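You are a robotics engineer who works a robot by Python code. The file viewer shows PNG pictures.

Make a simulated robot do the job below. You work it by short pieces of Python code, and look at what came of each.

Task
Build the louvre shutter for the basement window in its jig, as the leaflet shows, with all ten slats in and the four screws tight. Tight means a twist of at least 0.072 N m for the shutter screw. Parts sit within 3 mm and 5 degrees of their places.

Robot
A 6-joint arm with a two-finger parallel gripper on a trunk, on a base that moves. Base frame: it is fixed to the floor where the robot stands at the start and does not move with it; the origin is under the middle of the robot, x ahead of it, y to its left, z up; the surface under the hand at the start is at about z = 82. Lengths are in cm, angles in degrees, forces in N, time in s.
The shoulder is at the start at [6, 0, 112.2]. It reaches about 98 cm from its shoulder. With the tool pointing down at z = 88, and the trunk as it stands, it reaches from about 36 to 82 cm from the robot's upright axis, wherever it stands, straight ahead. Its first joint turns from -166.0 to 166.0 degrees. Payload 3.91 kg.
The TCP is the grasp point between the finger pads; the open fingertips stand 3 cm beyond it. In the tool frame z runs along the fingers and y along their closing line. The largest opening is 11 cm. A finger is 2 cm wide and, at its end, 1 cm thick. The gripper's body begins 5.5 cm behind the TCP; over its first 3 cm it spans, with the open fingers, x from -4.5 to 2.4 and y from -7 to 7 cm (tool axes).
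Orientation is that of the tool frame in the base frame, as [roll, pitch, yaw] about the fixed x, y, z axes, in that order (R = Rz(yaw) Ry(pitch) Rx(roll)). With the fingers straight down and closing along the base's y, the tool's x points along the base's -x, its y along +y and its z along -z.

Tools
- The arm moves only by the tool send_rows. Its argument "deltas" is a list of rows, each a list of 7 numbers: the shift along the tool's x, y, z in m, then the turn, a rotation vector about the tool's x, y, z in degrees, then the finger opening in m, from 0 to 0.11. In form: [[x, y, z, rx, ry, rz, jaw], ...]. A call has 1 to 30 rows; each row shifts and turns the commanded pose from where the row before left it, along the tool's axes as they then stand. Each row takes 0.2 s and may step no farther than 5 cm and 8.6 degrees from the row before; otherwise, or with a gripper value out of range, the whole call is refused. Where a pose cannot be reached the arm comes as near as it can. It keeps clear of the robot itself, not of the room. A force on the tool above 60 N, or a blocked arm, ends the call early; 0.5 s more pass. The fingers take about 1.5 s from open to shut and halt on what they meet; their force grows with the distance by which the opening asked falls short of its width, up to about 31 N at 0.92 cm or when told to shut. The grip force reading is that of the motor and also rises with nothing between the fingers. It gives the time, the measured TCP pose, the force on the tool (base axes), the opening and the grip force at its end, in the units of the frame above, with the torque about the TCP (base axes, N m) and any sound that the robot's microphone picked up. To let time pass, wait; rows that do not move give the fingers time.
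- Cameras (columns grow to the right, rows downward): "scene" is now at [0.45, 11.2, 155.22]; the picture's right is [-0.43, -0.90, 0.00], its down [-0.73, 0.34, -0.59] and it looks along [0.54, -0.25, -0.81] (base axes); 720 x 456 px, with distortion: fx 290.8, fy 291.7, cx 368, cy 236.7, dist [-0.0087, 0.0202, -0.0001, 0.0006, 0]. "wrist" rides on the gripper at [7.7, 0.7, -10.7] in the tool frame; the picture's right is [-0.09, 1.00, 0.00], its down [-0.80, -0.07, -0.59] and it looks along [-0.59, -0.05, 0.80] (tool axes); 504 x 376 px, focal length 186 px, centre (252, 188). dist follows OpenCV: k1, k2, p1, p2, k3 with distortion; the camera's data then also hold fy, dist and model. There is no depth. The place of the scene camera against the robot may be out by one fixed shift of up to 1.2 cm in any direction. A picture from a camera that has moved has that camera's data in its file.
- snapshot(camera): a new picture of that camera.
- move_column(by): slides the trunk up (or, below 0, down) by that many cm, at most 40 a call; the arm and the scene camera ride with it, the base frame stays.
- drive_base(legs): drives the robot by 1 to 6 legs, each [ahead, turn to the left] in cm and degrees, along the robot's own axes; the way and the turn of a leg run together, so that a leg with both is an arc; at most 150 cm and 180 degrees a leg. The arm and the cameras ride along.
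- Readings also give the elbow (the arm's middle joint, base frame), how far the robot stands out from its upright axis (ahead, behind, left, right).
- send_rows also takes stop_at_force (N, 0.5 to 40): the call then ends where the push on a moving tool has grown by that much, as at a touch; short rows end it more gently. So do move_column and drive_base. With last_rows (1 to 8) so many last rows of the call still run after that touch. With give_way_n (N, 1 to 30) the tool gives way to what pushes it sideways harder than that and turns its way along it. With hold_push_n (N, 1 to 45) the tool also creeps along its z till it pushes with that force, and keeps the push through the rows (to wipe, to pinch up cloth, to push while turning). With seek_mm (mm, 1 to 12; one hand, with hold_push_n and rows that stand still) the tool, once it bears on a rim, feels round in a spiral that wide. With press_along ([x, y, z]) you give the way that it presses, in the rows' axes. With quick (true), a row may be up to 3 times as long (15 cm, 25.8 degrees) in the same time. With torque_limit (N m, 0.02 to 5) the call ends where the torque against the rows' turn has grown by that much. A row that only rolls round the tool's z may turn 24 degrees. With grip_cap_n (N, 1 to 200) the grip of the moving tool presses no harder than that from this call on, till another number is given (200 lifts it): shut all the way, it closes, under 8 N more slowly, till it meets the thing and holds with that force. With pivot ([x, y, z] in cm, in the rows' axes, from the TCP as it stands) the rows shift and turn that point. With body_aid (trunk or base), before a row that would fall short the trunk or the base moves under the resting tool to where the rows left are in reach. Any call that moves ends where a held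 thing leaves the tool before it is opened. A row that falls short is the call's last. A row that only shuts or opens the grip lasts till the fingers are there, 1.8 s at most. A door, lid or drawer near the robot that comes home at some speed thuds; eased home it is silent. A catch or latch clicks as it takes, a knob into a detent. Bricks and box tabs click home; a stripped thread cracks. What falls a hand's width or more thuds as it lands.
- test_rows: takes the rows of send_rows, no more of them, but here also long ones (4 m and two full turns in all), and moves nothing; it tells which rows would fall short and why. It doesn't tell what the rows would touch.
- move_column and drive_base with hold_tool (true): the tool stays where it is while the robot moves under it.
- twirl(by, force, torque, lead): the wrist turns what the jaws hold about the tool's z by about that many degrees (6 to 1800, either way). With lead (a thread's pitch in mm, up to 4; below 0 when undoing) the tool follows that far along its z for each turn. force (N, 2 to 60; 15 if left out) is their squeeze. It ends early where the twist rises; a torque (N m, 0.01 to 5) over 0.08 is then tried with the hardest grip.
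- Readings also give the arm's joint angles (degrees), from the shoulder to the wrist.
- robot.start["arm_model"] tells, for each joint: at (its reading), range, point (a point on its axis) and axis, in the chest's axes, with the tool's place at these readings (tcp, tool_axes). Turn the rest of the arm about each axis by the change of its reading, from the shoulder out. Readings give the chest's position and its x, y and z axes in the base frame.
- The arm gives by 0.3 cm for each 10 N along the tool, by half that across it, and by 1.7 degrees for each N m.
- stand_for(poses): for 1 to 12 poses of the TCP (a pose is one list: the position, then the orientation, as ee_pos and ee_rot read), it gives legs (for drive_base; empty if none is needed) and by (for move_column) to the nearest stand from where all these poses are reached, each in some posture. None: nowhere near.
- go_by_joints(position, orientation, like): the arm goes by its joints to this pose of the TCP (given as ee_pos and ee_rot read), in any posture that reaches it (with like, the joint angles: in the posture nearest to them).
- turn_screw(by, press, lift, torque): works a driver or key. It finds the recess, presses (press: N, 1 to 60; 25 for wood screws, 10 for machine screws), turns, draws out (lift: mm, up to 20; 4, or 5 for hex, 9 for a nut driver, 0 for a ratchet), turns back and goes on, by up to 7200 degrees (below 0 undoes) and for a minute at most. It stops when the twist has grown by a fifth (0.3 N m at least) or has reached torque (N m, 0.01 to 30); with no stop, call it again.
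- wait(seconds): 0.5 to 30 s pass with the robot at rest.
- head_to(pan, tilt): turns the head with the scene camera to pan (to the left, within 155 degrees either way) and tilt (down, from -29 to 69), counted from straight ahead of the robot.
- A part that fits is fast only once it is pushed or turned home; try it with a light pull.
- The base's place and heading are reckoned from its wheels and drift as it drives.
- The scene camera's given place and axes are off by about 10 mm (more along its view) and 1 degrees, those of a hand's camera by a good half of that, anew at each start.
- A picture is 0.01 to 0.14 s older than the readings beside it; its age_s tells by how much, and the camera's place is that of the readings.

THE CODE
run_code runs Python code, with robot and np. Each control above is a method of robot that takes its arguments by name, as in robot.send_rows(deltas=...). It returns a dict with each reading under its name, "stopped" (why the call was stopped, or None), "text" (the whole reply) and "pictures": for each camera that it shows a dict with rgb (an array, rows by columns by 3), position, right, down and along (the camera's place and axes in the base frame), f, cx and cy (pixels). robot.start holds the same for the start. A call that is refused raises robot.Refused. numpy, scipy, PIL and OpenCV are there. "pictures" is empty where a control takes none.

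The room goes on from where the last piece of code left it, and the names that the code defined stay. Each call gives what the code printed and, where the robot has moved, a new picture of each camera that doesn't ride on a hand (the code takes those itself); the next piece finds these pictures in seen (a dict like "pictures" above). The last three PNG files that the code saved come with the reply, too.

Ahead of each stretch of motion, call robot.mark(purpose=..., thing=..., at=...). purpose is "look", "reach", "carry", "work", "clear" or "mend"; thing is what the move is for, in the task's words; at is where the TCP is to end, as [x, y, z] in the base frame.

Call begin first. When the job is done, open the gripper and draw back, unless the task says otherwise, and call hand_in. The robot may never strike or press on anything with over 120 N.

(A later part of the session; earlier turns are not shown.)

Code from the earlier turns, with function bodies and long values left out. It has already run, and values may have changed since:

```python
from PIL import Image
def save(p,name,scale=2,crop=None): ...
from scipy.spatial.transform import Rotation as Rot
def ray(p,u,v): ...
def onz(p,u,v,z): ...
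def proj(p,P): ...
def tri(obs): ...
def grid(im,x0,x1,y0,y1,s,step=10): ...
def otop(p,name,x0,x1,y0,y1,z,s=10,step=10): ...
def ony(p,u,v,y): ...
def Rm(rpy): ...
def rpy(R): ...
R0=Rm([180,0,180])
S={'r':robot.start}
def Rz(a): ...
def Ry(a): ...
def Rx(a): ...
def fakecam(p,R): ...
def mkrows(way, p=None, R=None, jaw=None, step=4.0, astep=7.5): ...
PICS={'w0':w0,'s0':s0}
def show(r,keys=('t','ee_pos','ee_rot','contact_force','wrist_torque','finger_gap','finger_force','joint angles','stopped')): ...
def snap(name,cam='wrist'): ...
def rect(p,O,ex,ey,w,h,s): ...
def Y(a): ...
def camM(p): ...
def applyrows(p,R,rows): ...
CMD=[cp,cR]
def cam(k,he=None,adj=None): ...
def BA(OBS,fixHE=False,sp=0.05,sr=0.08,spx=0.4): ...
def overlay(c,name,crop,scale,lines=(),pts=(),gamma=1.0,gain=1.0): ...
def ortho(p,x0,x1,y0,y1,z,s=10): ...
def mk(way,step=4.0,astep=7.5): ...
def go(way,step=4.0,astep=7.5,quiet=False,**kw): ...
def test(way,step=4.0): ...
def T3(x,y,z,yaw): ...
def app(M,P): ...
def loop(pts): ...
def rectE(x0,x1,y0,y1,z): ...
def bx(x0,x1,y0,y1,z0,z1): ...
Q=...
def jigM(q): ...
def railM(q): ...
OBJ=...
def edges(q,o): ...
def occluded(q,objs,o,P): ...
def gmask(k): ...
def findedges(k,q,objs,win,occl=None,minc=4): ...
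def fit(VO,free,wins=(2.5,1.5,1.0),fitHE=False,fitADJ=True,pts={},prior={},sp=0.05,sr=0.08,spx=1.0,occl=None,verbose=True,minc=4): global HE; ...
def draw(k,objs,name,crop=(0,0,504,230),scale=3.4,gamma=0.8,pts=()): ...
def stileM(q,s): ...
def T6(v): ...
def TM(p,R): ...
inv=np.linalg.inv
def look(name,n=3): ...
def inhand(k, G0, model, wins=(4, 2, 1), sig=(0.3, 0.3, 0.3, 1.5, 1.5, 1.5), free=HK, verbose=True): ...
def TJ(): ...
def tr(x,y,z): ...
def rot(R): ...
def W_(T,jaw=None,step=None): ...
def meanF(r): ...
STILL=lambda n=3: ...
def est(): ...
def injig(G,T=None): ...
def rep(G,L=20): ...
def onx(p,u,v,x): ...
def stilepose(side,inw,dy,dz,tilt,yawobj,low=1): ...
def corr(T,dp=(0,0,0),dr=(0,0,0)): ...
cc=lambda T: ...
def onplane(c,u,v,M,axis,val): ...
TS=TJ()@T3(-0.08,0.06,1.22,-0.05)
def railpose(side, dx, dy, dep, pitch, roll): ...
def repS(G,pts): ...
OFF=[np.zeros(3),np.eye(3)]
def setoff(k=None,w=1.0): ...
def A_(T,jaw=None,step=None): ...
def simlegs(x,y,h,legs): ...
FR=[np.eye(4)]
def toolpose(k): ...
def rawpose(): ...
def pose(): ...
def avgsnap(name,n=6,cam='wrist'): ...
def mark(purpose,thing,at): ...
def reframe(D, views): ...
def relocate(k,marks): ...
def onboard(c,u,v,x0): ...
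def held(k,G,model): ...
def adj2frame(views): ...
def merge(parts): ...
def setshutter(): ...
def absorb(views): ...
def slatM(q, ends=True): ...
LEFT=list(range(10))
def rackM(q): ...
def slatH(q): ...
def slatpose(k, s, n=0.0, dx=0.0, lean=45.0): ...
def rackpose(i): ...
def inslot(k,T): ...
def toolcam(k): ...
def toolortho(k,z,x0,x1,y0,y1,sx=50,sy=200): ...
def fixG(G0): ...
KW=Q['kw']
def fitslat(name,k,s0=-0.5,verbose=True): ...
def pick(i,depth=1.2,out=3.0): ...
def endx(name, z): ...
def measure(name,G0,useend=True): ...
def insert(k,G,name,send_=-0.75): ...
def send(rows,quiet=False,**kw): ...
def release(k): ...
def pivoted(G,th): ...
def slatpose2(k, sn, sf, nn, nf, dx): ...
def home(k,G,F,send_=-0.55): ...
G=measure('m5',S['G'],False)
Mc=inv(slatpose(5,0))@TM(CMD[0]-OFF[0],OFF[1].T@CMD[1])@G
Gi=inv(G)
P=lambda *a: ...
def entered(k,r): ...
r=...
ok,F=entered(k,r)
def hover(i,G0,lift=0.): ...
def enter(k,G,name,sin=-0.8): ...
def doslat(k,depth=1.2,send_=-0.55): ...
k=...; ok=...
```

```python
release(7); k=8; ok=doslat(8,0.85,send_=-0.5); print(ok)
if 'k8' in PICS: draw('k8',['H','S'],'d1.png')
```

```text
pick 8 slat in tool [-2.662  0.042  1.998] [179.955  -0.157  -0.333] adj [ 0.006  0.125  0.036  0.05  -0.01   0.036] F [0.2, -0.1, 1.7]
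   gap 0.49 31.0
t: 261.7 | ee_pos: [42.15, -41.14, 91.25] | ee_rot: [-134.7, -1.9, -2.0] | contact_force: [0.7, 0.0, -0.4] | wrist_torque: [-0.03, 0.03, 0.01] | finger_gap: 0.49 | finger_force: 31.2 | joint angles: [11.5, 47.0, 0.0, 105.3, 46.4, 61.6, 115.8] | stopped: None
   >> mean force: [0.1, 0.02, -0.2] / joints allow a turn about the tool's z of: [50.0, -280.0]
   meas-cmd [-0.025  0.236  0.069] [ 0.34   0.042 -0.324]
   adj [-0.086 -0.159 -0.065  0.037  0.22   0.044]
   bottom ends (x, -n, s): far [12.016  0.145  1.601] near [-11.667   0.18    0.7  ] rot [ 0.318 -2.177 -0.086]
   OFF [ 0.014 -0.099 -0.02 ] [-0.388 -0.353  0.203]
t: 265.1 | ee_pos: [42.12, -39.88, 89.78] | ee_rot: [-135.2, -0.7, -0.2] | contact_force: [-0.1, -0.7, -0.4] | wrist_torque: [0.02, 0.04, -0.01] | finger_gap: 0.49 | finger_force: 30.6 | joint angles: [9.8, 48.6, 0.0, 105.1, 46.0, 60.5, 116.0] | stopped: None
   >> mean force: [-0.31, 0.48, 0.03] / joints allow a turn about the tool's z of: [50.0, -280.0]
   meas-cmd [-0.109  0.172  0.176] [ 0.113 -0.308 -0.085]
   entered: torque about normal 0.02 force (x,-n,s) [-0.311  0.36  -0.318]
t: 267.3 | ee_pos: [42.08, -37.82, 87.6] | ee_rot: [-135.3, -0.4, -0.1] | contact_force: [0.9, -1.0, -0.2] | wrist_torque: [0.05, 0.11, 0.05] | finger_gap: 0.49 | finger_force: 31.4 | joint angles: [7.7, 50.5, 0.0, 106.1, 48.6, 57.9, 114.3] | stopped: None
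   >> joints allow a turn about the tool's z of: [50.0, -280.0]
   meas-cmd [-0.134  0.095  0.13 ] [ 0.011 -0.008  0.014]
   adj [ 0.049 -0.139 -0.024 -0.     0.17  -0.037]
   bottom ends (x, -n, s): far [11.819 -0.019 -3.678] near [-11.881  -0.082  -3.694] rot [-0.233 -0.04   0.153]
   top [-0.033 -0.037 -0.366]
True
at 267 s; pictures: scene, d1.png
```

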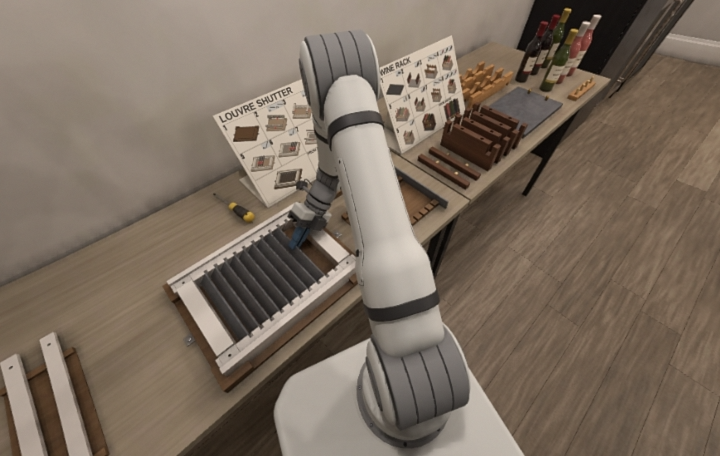

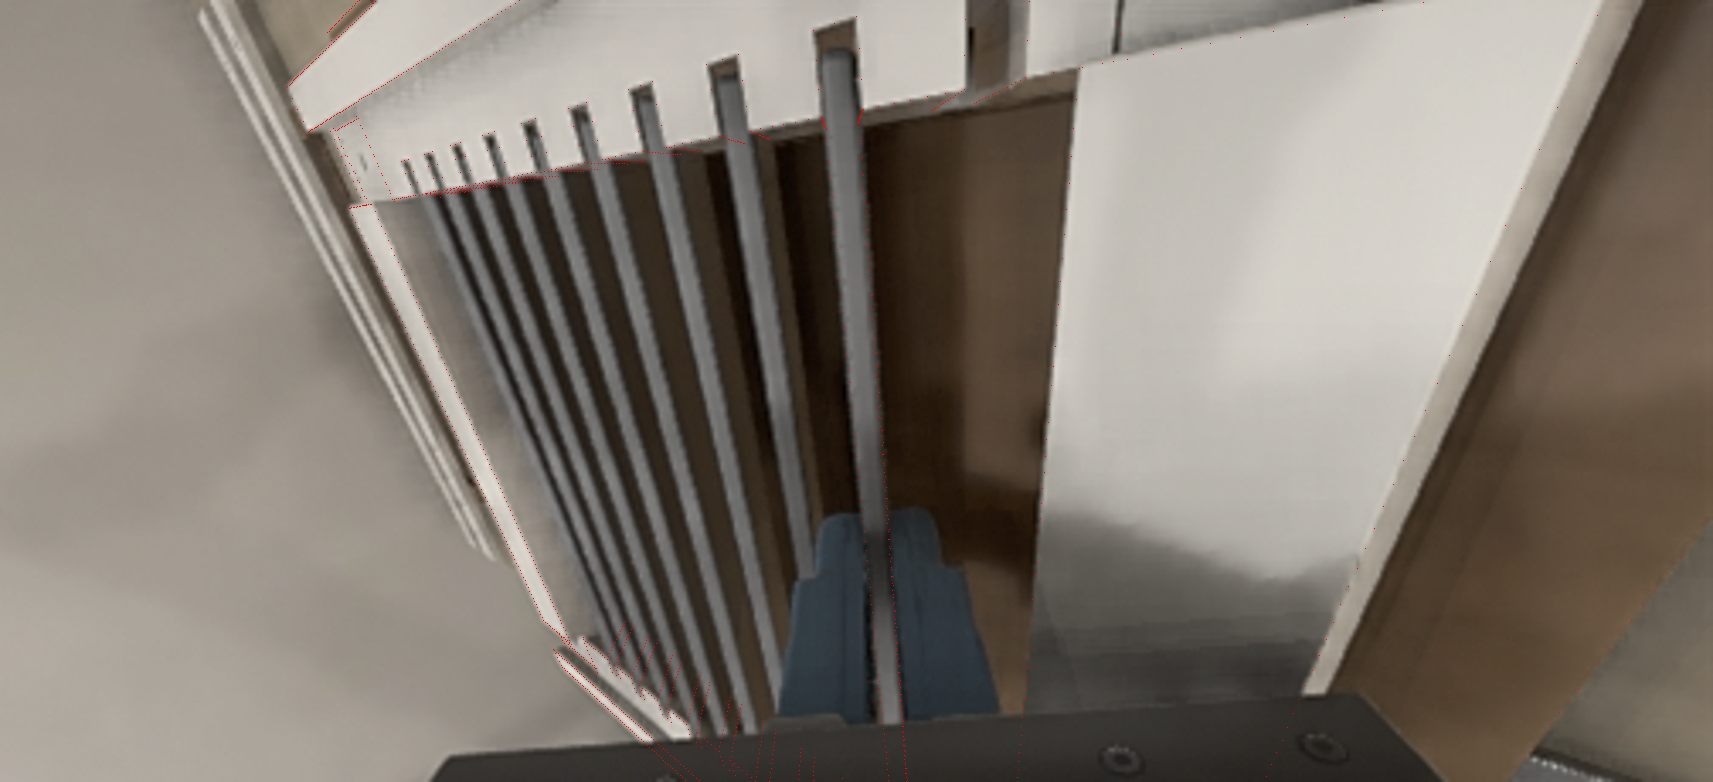

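```python
go([(CMD[0]+0.1*CMD[1][:,2],None,None)],quiet=True); mark('clear','slat',CMD[0]-3*CMD[1][:,2]); go([(None,None,1.3)],quiet=True)
POFF=np.array([0.12,-0.2,-0.07])
G0=pick(9,0.55)
fit({'p9':['K','S']},[],wins=(3,1.5,1),sp=0.08,sr=0.1)
G0=inv(TM(*cam('p9')['tool']))@rackpose(9); print(G0[:3,3],rpy(G0[:3,:3]))
draw('p9',['K','S'],'d1.png')
```

```text
pick 9 slat in tool [-2.561  0.1    2.282] [179.513  -0.143  -0.287] adj [-0.007  0.066 -0.008  0.033 -0.    -0.015] F [-0.2, 0.4, 0.5]

p9/K:n270 med0.23  p9/S:n74 med0.37
{'p9': array([-0.015,  0.068, -0.055, -0.017, -0.046, -0.009])}
[-2.555  0.099  2.233] [179.564  -0.189  -0.279]
at 273 s; pictures: scene, d1.png
```

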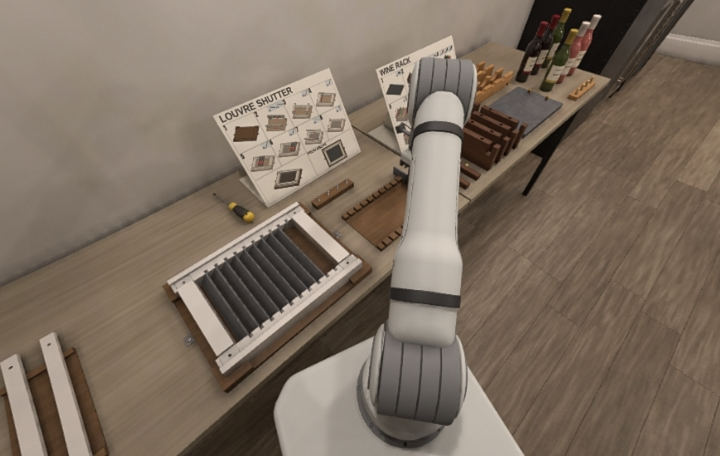

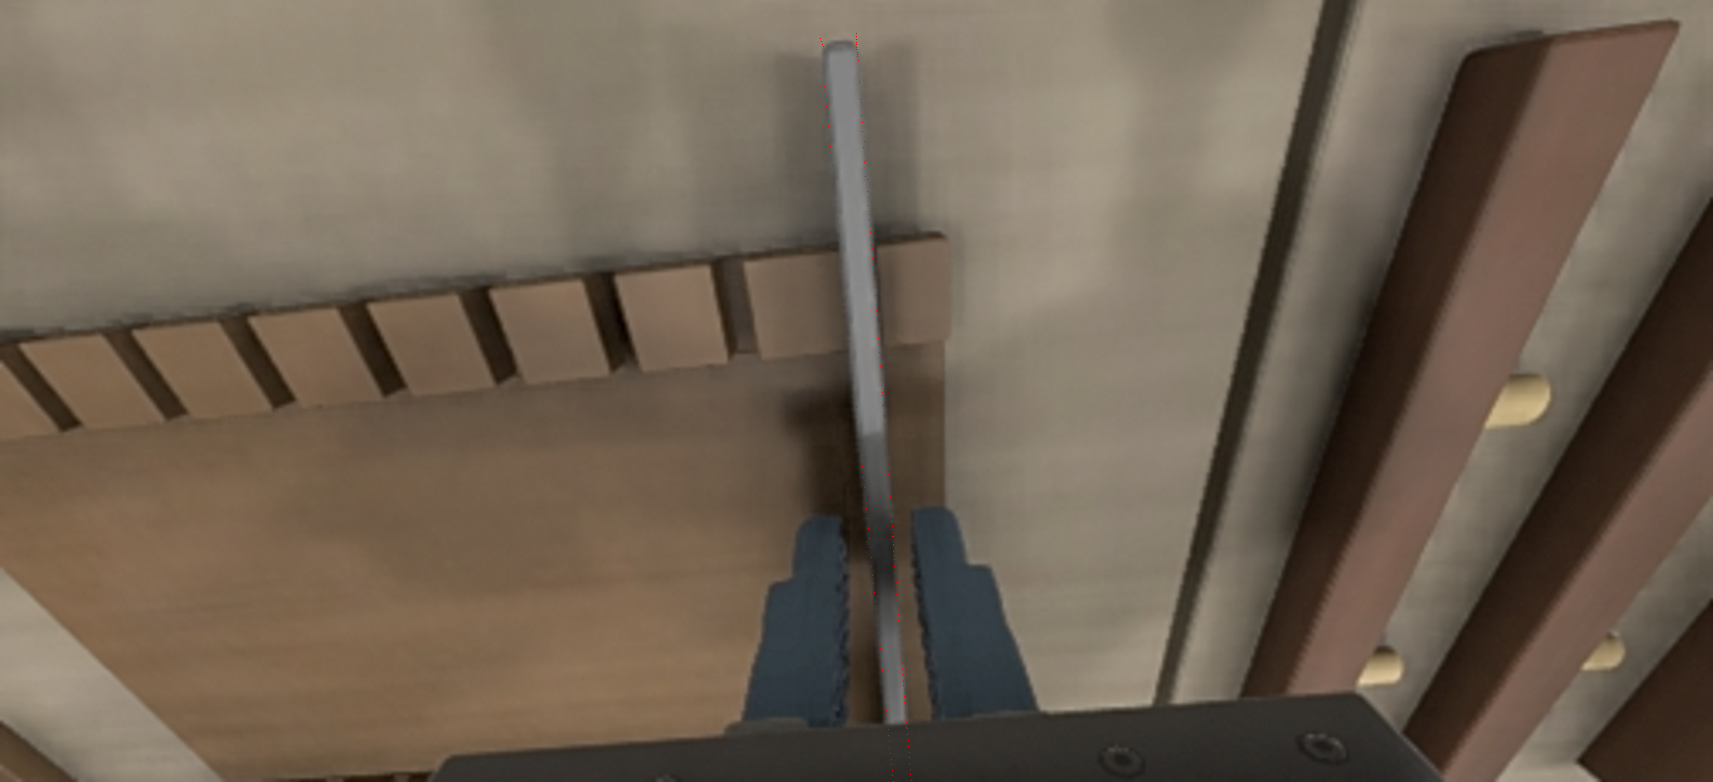

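```python
go([(CMD[0]+[0.1,-0.05,0.17],None,None),(None,None,None)],quiet=True); look('p9',2)
G0=inv(TM(*cam('p9')['tool']))@rackpose(9); G0[2,3]+=0.02; print(G0[:3,3])
LEAN=[0.]
def slatpose2(k,sn,sf,nn,nf,dx):
    piv=tr(0,0.26,-0.33)@rot(Rx(LEAN[0]))@tr(0,-0.26,0.33)
    return slatpose(k,0)@piv@tr(dx,-(nn+nf)/2,(sn+sf)/2)@rot(Rz(np.degrees((nn-nf)/23.7))@Ry(np.degrees((sn-sf)/23.7)))@tr(0,0,KW)
LEAN[0]=-9.
OFF[0]=np.array([0.05,-0.02,-0.12]); OFF[1]=Rot.from_rotvec([-0.1,-0.25,0.2],degrees=True).as_matrix()
G0=hover(9,fixG(G0)); G=measure('i9',G0); S['G']=G
def inslot2(k,T):
    M=inv(slatpose2(k,-KW,-KW,0,0,0))@T; e=[app(M,(x,0,-KW)) for x in(11.85,-11.85)]
    print('   bottom ends (x, -n, s): far',e[0],'near',e[1],'rot',rpy(M[:3,:3])); return M
inslot2(9,TM(*cam('i9')['tool'])@G)
def fingerclear(T,gap=0.5): return min(app(inv(TS)@T,(x,s*(gap/2+1.0),3.0))[2] for x in(-1,1) for s in(-1,1))-4.02
for sb in(-0.5,-0.65,-0.78): print(sb,fingerclear(slatpose2(9,sb,sb,0,0,0)@inv(G)),fingerclear(slatpose2(9,sb,sb,0,0,0)@inv(G),0.9))
draw('i9',['H','S'],'d1.png')
```

```text
[-2.668  0.063  2.431]
   gap 0.51 31.2
t: 278.2 | ee_pos: [42.1, -43.55, 92.5] | ee_rot: [-144.0, -2.1, -1.5] | contact_force: [0.3, 0.3, -1.3] | wrist_torque: [0.0, -0.01, -0.01] | finger_gap: 0.51 | finger_force: 31.2 | joint angles: [11.4, 43.2, 0.0, 106.0, 40.0, 55.8, 120.4] | stopped: None
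   >> mean force: [-0.12, -0.26, 0.18] / joints allow a turn about the tool's z of: [50.0, -290.0]
   meas-cmd [-0.054  0.108  0.187] [ 0.073  0.086 -0.126]
   adj [ 0.041 -0.097 -0.043 -0.009  0.177  0.087]
   bottom ends (x, -n, s): far [11.986  0.179  1.735] near [-11.699   0.11    0.886] rot [ 0.005 -2.051  0.166]
-0.5 0.37675561165970883 0.2591985612012131
-0.65 0.25540306250346667 0.13784601204497093
-0.78 0.15023085323472252 0.03267380277622678
at 278 s; pictures: scene, d1.png
```

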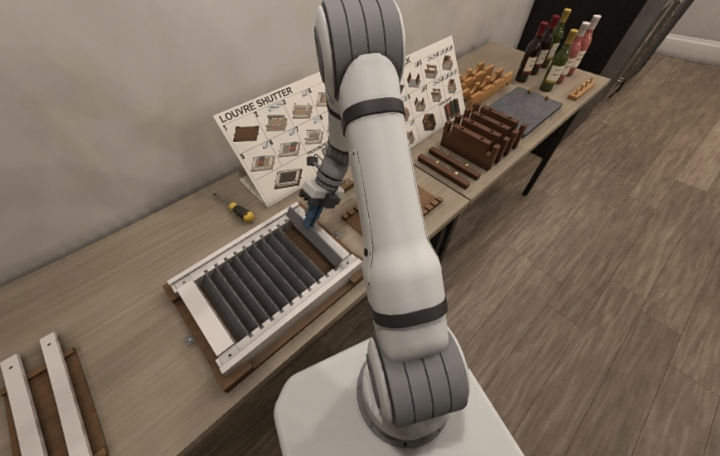

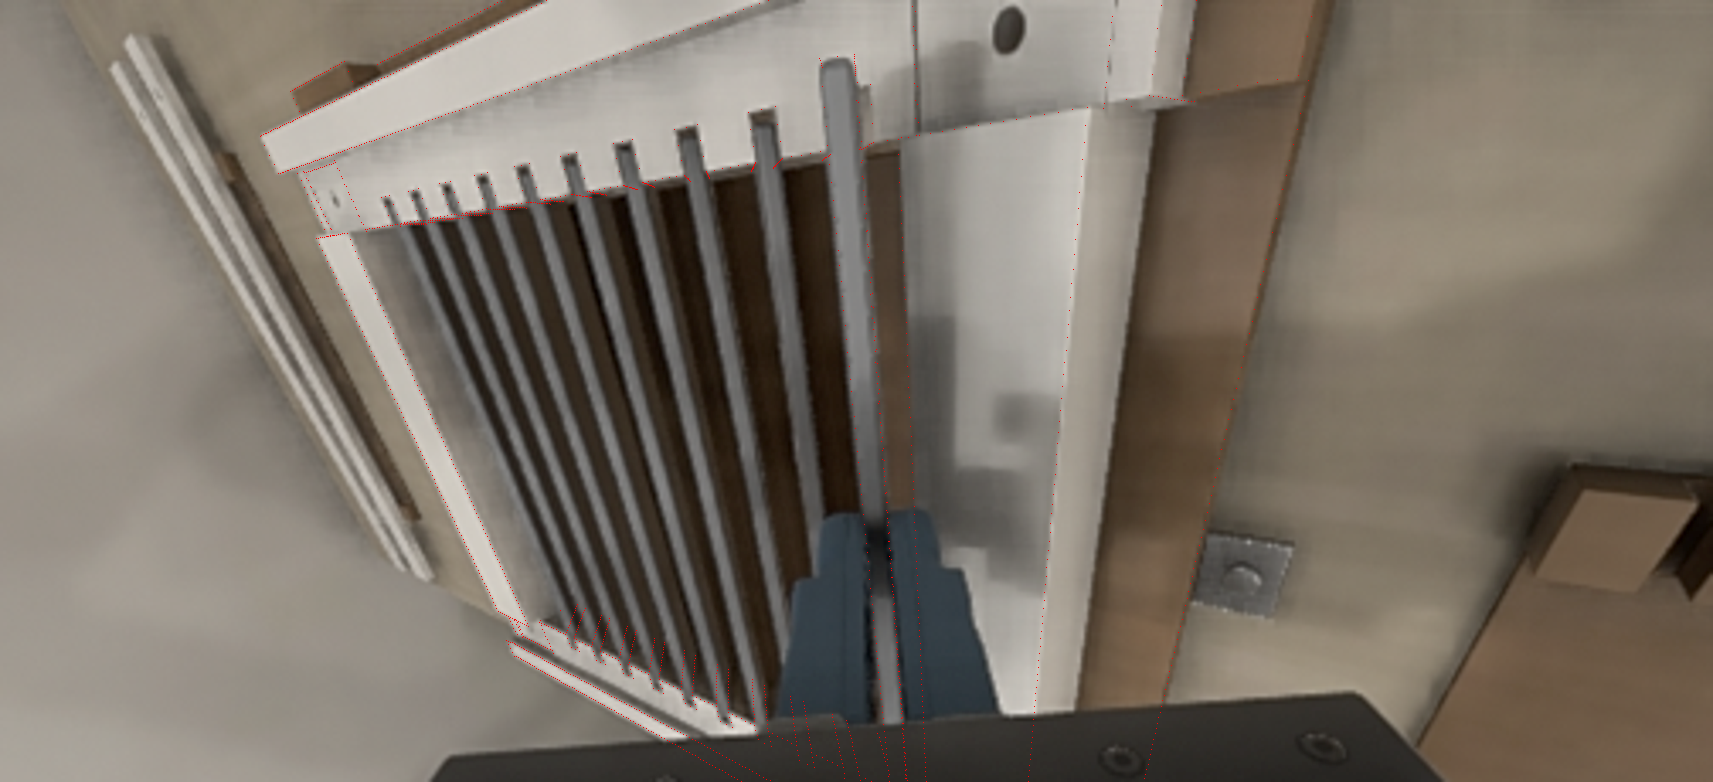

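```python
setoff('i9'); Gi=inv(G); k=9; P=lambda *a:slatpose2(k,*a)@Gi
r=go([A_(P(0.2,1.15,-0.1,-0.1,0.2),None,0.4),A_(P(-0.1,0.9,0.13,-0.08,0.2),None,0.15),A_(P(-0.55,0.5,0.08,-0.08,0.2),None,0.25),
      A_(P(-0.6,0.25,0.06,-0.07,0.02),None,0.12),A_(P(-0.62,-0.1,0.05,0.08,0.02),None,0.12),A_(P(-0.75,-0.75,0.02,0.02,0.02),None,0.17)]+STILL(2),stop_at_force=7)
ok,F=entered(9,r); measure('j9',G,False); T=TM(*cam('j9')['tool']); inslot2(9,T@G); print(fingerclear(T)); draw('j9',['H','S'],'d1.png',(150,0,360,200),6)
```

```text
OFF [-0.012 -0.062 -0.1  ] [-0.104 -0.253 -0.008]
t: 281.6 | ee_pos: [42.11, -42.47, 90.76] | ee_rot: [-144.0, -0.6, -0.6] | contact_force: [1.5, 0.4, -0.9] | wrist_torque: [0.03, -0.06, -0.04] | finger_gap: 0.51 | finger_force: 30.6 | joint angles: [9.9, 45.1, 0.0, 105.7, 39.8, 54.9, 121.1] | stopped: None
   >> mean force: [0.69, -0.03, 0.25] / joints allow a turn about the tool's z of: [50.0, -290.0]
   meas-cmd [-0.131  0.059  0.292] [ 0.104 -0.172 -0.297]
   entered: torque about normal -0.07 force (x,-n,s) [0.69  0.157 0.197]
   adj [ 0.066 -0.006  0.03  -0.117  0.204  0.059]
   bottom ends (x, -n, s): far [11.837  0.038 -0.623] near [-11.862   0.112  -0.736] rot [-0.087 -0.274 -0.179]
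0.28354670178031327
at 282 s; pictures: scene, d1.png
```

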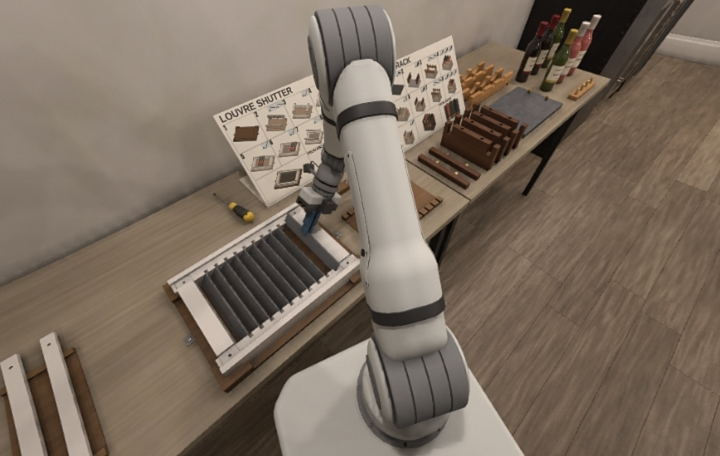

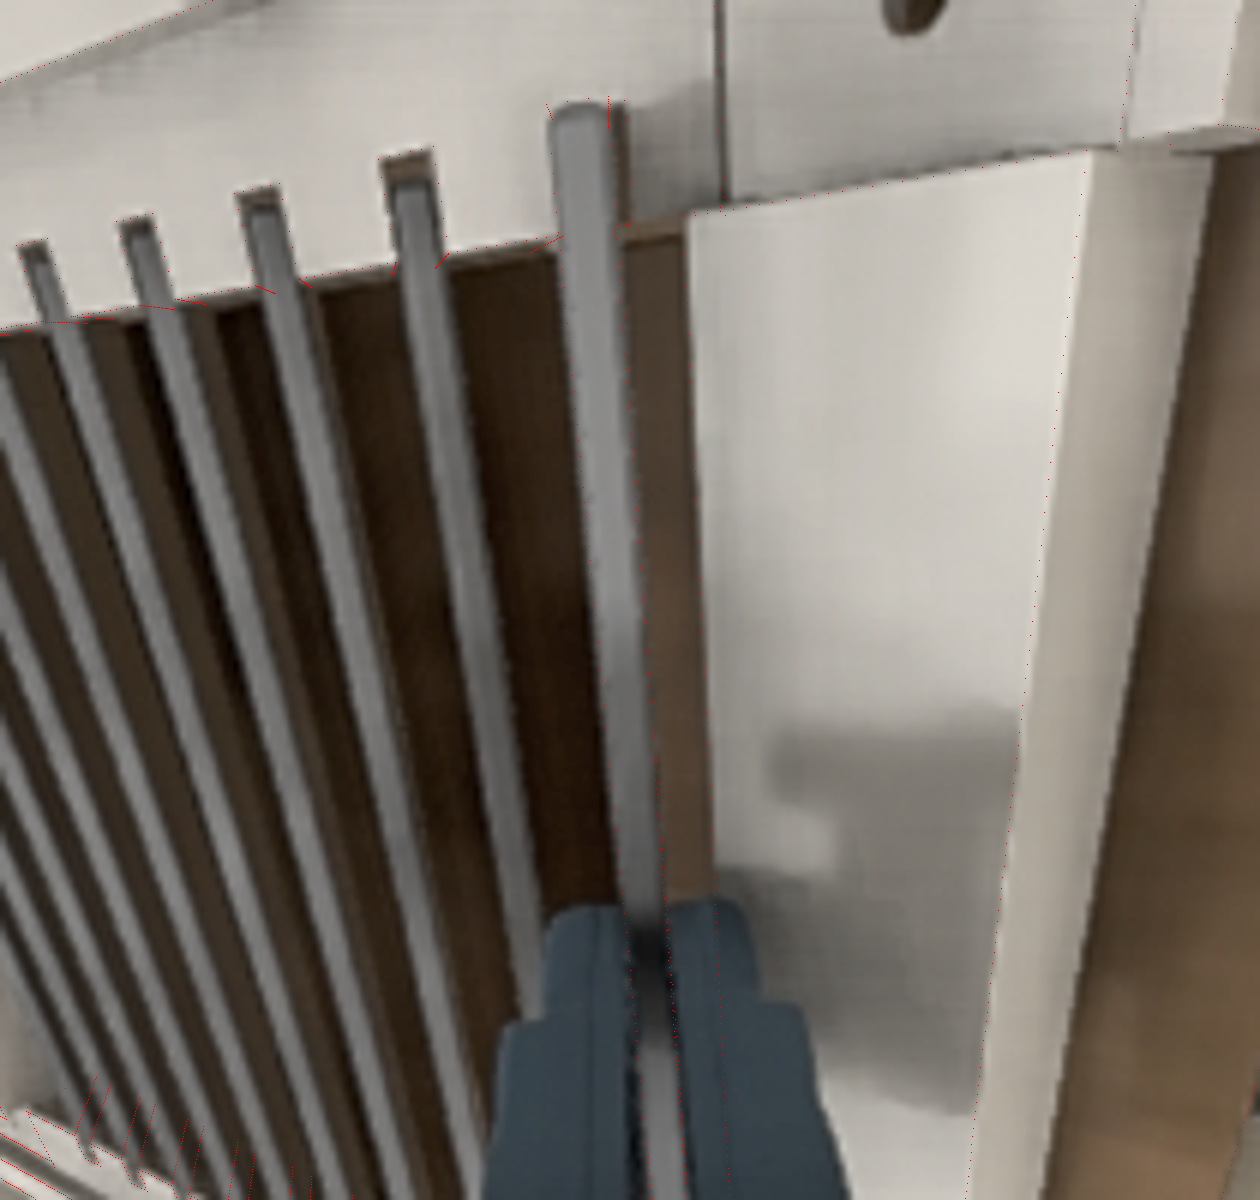

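```python
r=go([A_(P(-0.85,-0.93,0.07,0.04,0.02),None,0.1),(None,None,None)],stop_at_force=6)
mark('clear','slat',CMD[0]-1.2*CMD[1][:,2])
go([(None,None,0.95)],quiet=True); look('r9a',2)
go([(CMD[0]-1.2*CMD[1][:,2],None,None,0.4)]+STILL(1)); look('r9',3)
fit({'r9':['S']},[],wins=(3,2,1.2,1),sp=0.1,sr=0.12,verbose=False)
Image.fromarray(np.hstack([overlay(cam('r9a'),None,(180,0,320,215),5),overlay(cam('r9'),None,(180,0,320,215),5)])).save('d1.png')
save(avgsnap('sc',3,'scene'),'d2.png',10,crop=(250,180,380,300))
```

```text
t: 282.4 | ee_pos: [42.07, -42.33, 90.61] | ee_rot: [-143.8, -0.4, -0.4] | contact_force: [0.0, 0.1, 3.4] | wrist_torque: [0.07, 0.05, -0.15] | finger_gap: 0.48 | finger_force: 30.5 | joint angles: [9.9, 45.4, 0.0, 105.4, 39.6, 55.2, 121.1] | stopped: None
   >> joints allow a turn about the tool's z of: [50.0, -290.0]
   meas-cmd [-0.191  0.136  0.282] [ 0.305 -0.085 -0.268]
t: 284.2 | ee_pos: [42.15, -43.01, 91.46] | ee_rot: [-143.7, -0.4, -0.3] | contact_force: [-0.2, 0.0, 0.0] | wrist_torque: [0.01, -0.03, 0.03] | finger_gap: 0.99 | finger_force: 0.0 | joint angles: [10.5, 44.7, 0.0, 104.8, 38.7, 56.4, 121.8] | stopped: None
   >> joints allow a turn about the tool's z of: [50.0, -290.0]
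   meas-cmd [-0.104  0.16   0.16 ] [ 0.405 -0.084 -0.167]
at 284 s; pictures: scene, d1.png, d2.png
```

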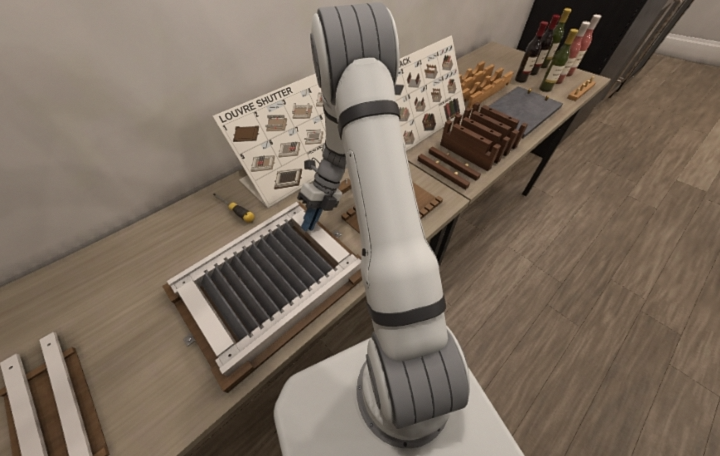

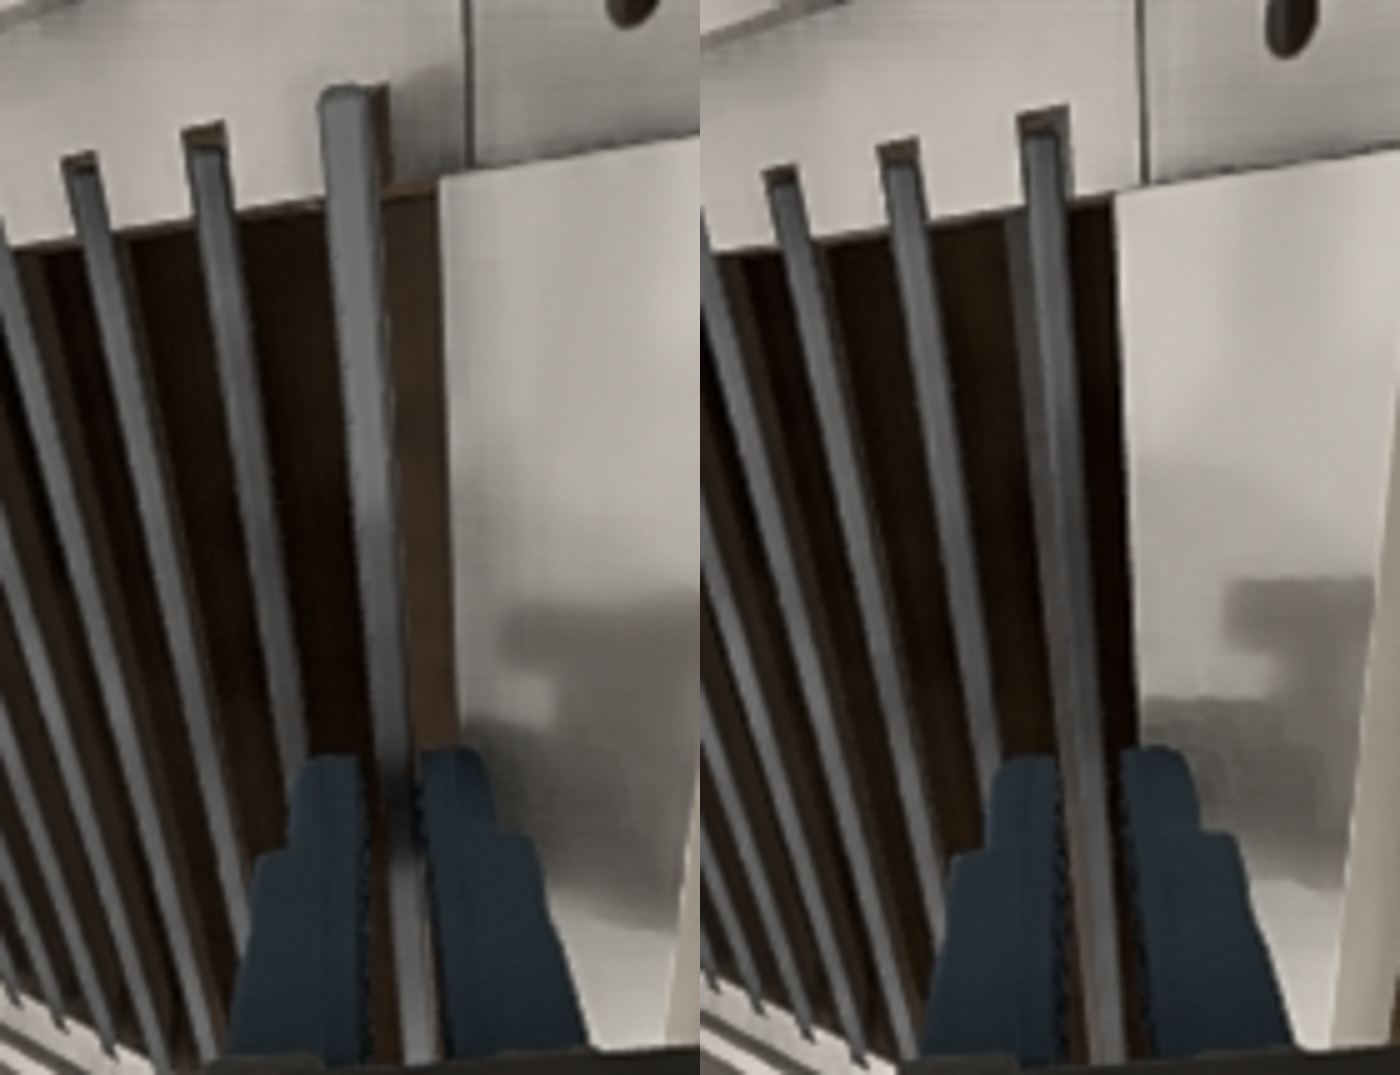

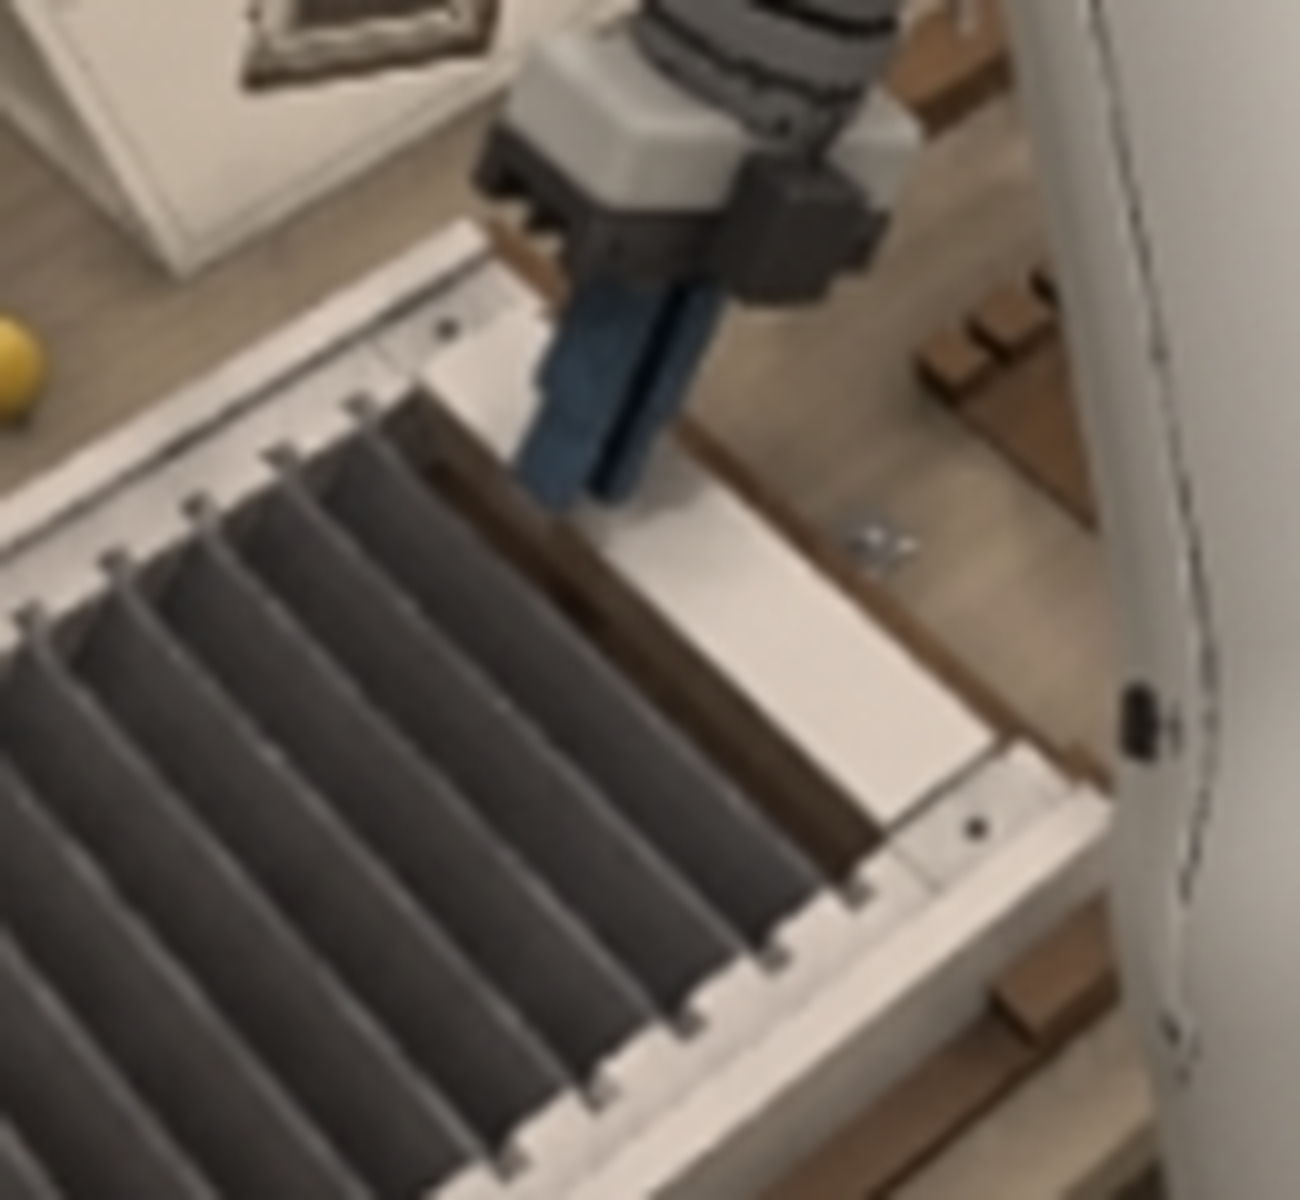

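```python
LEAN[0]=0.
mark('reach','cover strip',[34.4,20.4,86.5])
way1=[(CMD[0]-3*CMD[1][:,2],None,2.0),([41,-36,101],Y(205)@np.eye(3),3.5),([41,-22,104],Y(235),4.2)]
way2=[([41,18,102],Y(290),4.2)]
test(way1+way2)
go(way1); look('w19',3)
go(way2); look('w20',3)
Q.update(ss=-0.47,sn=0.04,sx=0.,sry=0.)
def slatsM(q): return merge0([(inv(TS)@slatpose(k,-0.47,0.04),slatM(q)) for k in range(10)])
def merge0(parts):
    E=[]
    for M,(e,b) in parts: E+=[tuple(app(M,np.array(x,float))) for x in e[:2]]
    return E,[]
OBJ['SL']=lambda q:(TS,*slatsM(q))
fit({'w19':['S']},[],wins=(3,2,1.2,1),sp=0.1,sr=0.12)
draw('w19',['S','SL'],'d1.png'); save(PICS['w20'],'d2.png',3.4,crop=(0,0,504,260))
```

```text
every row is in reach
t: 287.6 | ee_pos: [39.86, -22.16, 104.15] | ee_rot: [-180.0, -0.2, 54.6] | contact_force: [-0.3, 1.0, 0.6] | wrist_torque: [0.03, 0.0, -0.05] | finger_gap: 4.17 | finger_force: 0.1 | joint angles: [-28.1, 18.8, 0.0, 117.7, 0.3, 43.5, 134.7] | stopped: None
   >> joints allow a turn about the tool's z of: [30.0, -300.0]
   meas-cmd [-0.076 -0.072  0.15 ] [ 0.164 -0.115  0.003]
t: 290.3 | ee_pos: [39.87, 18.0, 102.34] | ee_rot: [179.7, 0.0, 109.7] | contact_force: [-0.5, -0.3, -0.1] | wrist_torque: [0.01, 0.03, -0.03] | finger_gap: 4.17 | finger_force: 0.0 | joint angles: [-65.7, 44.7, 0.0, 75.2, -0.1, 59.9, 117.7] | stopped: None
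   >> joints allow a turn about the tool's z of: [50.0, -290.0]
   meas-cmd [-0.349  0.087  0.34 ] [ 0.103 -0.282  0.103]

w19/S:n1516 med0.14
{'w19': array([ 0.002,  0.092, -0.01 ,  0.111,  0.054,  0.063])}
at 290 s; pictures: scene, d1.png, d2.png
```

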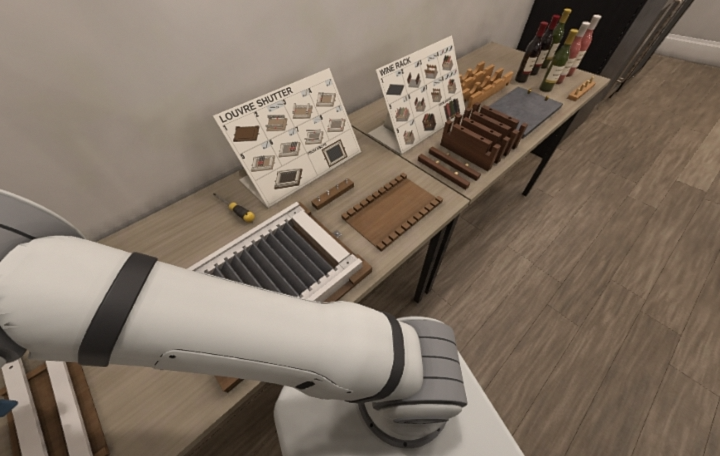

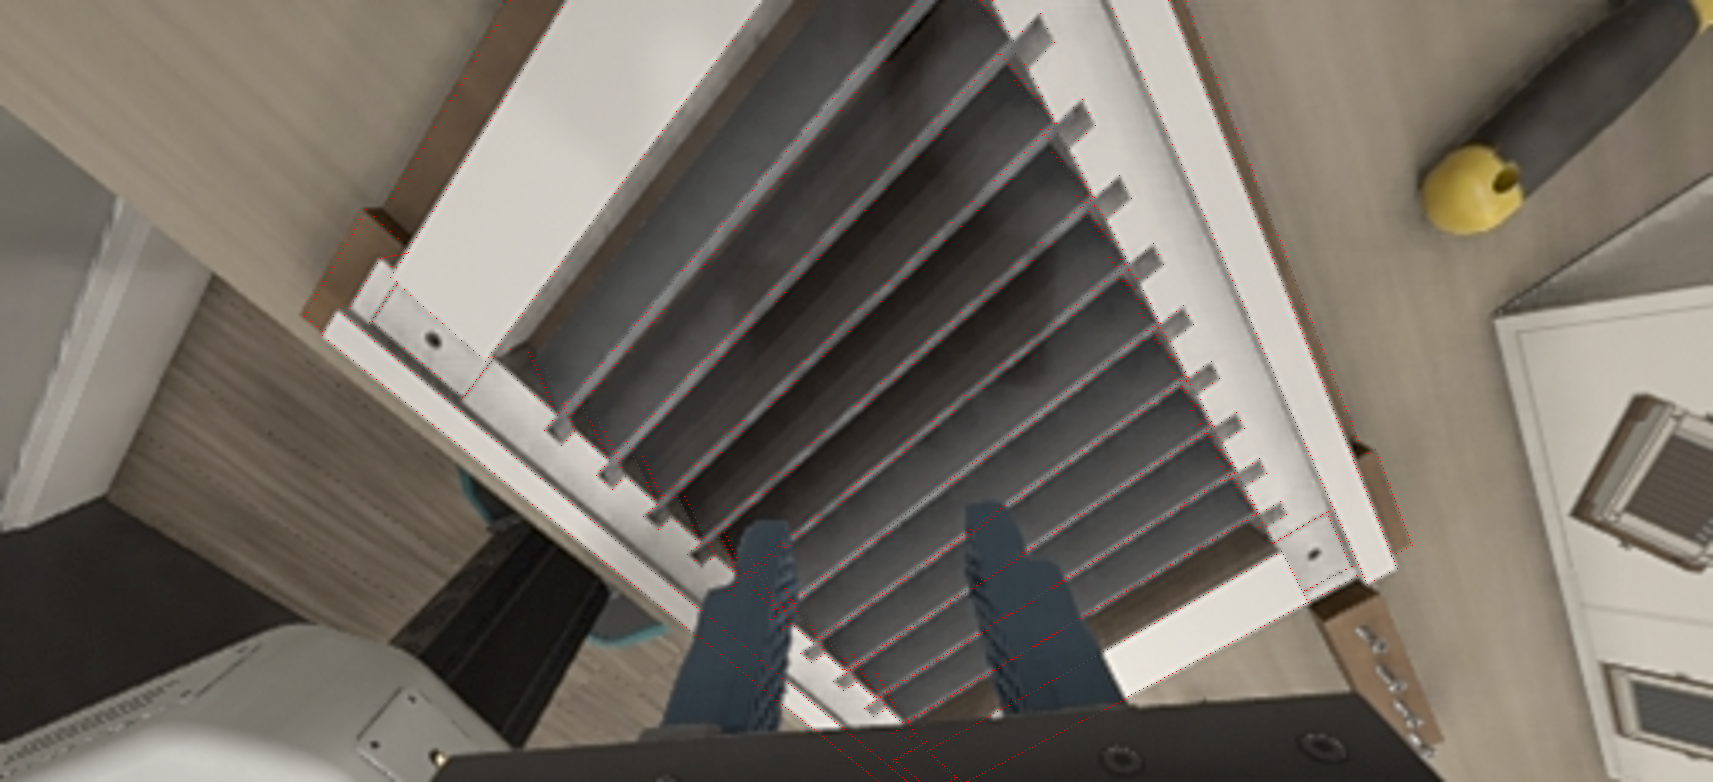

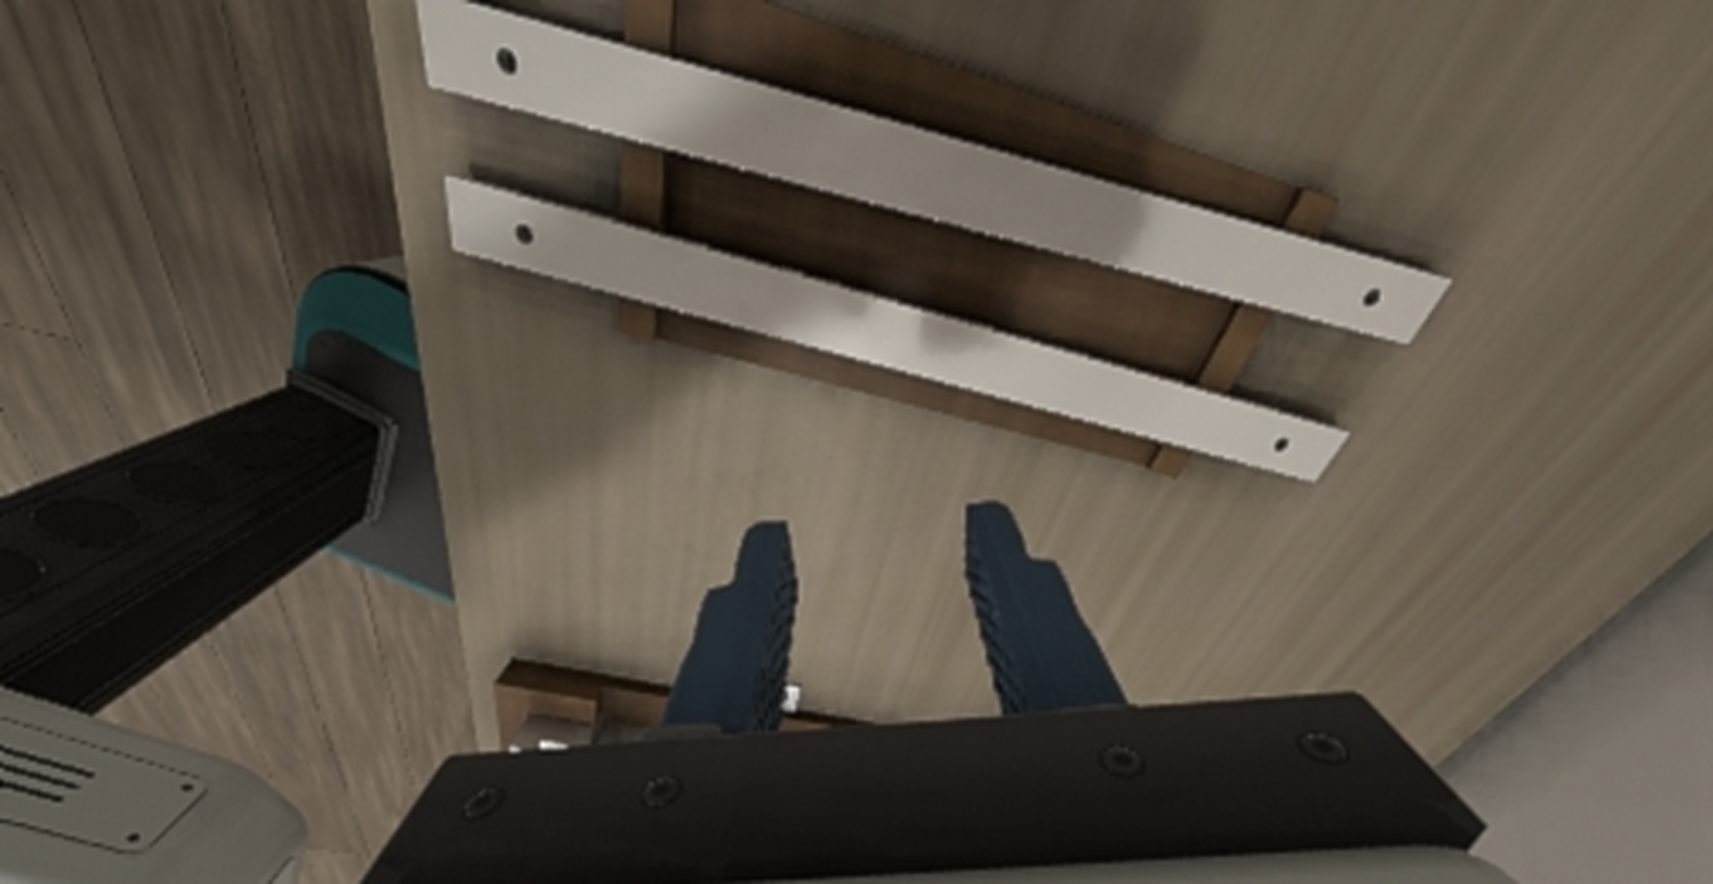

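```python
def circ(cx,cy,z,r,n=10): return loop([(cx+r*np.cos(a),cy+r*np.sin(a),z) for a in np.arange(n)*2*np.pi/n])
def coverM(q):
    # origin: middle of the top face; long axis x
    L,W,t=q['cL'],q['cW'],q['ct']
    E=rectE(-L,L,-W,W,0)+[((-L,s*W,-t),(L,s*W,-t)) for s in(-1,1)]
    return E,[bx(-L,L,-W,W,-t,0)]
c=cam('w20'); H1=[onz(c,u/3.4,v/3.4,83.7) for u,v in((524,234),(1281,444))]; H2=[onz(c,u/3.4,v/3.4,83.7) for u,v in((506,61),(1371,297))]; print(H1,H2)
print(tri([(c,1281/3.4,444/3.4),(cam('w0'),1012/3,413/3),(cam('w12'),1441/3.4,601/3.4)]),tri([(c,1371/3.4,297/3.4),(cam('w0'),1098/3,401/3),(cam('w12'),1557/3.4,588/3.4)]))
Q.update(cL=20.,cW=1.27,ct=0.8,cz=83.7)
for n,H in(('A',H1),('B',H2)):
    m=(H[0]+H[1])/2; d=H[1]-H[0]; Q.update({n+'x':m[0],n+'y':m[1],n+'yaw':np.degrees(np.arctan2(d[1],d[0]))})
    OBJ['C'+n]=(lambda n:lambda q:(T3(q[n+'x'],q[n+'y'],q['cz'],q[n+'yaw']),*coverM(q)))(n)
fit({'w20':['CA','CB'],'w0':['CA','CB','J0'],'w12':['CA','CB','J0']},['Ax','Ay','Ayaw','Bx','By','Byaw','cz','cL','cW','ct'],wins=(2.5,1.5,1),sp=0.06,sr=0.1)
Image.fromarray(np.vstack([draw('w20',['CA','CB'],None,(110,0,440,150),5),draw('w12',['CA','CB'],None,(394,110,504,195),15)])).save('d1.png')
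```

```text
[array([26.239, 20.064, 83.7  ]), array([60.592, 20.231, 83.7  ])] [array([25.903, 25.199, 83.7  ]), array([60.254, 26.575, 83.7  ])]
(array([60.613, 20.204, 83.512]), [array([-0.6, -0.2]), array([-0.1,  0.3]), array([0.2, 0.2])]) (array([60.245, 26.562, 83.562]), [array([-0.7, -0.1]), array([0. , 0.2]), array([0.1, 0.2])])
Ax=43.43(0.05)  Ay=20.15(0.05)  Ayaw=0.26(0.07)  Bx=43.11(0.05)  By=25.90(0.06)  Byaw=2.28(0.07)  cz=83.62(0.07)  cL=20.02(0.05)  cW=1.29(0.01)  ct=0.75(0.02)
w20/CA:n559 med0.13  w20/CB:n796 med0.13  w0/CA:n283 med0.15  w0/CB:n356 med0.13  w0/J0:n343 med0.13  w12/CA:n399 med0.02  w12/CB:n262 med0.10  w12/J0:n306 med0.18
{'w20': array([-0.019,  0.007, -0.041, -0.01 ,  0.043, -0.01 ]), 'w0': array([ 0.013, -0.009,  0.018, -0.04 , -0.016, -0.053]), 'w12': array([ 0.035, -0.04 ,  0.081, -0.005, -0.047, -0.006])}
at 290 s; pictures: none, as the robot has not moved
```

```python
Q['ct']=0.8; Q['cz']=83.61
def pickcover(n,via=()):
    Tc=OBJ['C'+n](Q)[0]; Tg=Tc@tr(-8.6,0,3-0.42)@rot(R0); Tg[:3,3]+=POFF
    mark('reach','cover strip',Tg[:3,3])
    go(list(via)+[(Tg[:3,3]+[0,0,4.5],Tg[:3,:3],3.8),(Tg[:3,3]+[0,0,0.6],None,None,1.3),(Tg[:3,3],None,None,0.3)]+STILL(1))
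    k='pc'+n; look(k,3); print('by reading',(inv(TM(*cam(k)['tool']))@Tc)[:3,3])
    fit({k:['CA','CB'] if n=='A' else ['CB']},[],wins=(3,1.5,1),sp=0.08,sr=0.1)
    G0=inv(TM(*cam(k)['tool']))@Tc; print('cover in tool',G0[:3,3],rpy(G0[:3,:3])); return G0
POFF=np.array([0.2,-0.05,-0.2])
G0=pickcover('A'); draw('pcA',['CA','CB'],'pc.png')
```

```text
t: 293.8 | ee_pos: [34.27, 19.92, 86.26] | ee_rot: [179.9, 0.1, 179.8] | contact_force: [-0.1, -0.4, 0.7] | wrist_torque: [-0.03, -0.02, -0.01] | finger_gap: 3.75 | finger_force: 0.1 | joint angles: [-70.7, 55.2, 0.0, 82.8, 0.1, 41.7, 52.2] | stopped: None
   >> joints allow a turn about the tool's z of: [120.0, -220.0]
   meas-cmd [ 0.011 -0.09   0.27 ] [ 0.1   -0.1   -0.062]
by reading [-8.408  0.132  2.704]

pcA/CA:n147 med0.13  pcA/CB:n160 med0.39
{'pcA': array([ 0.036,  0.018,  0.069,  0.009, -0.011,  0.063])}
cover in tool [-8.371  0.105  2.775] [ 179.841   -0.103 -179.994]
at 294 s; pictures: scene, pc.png
```

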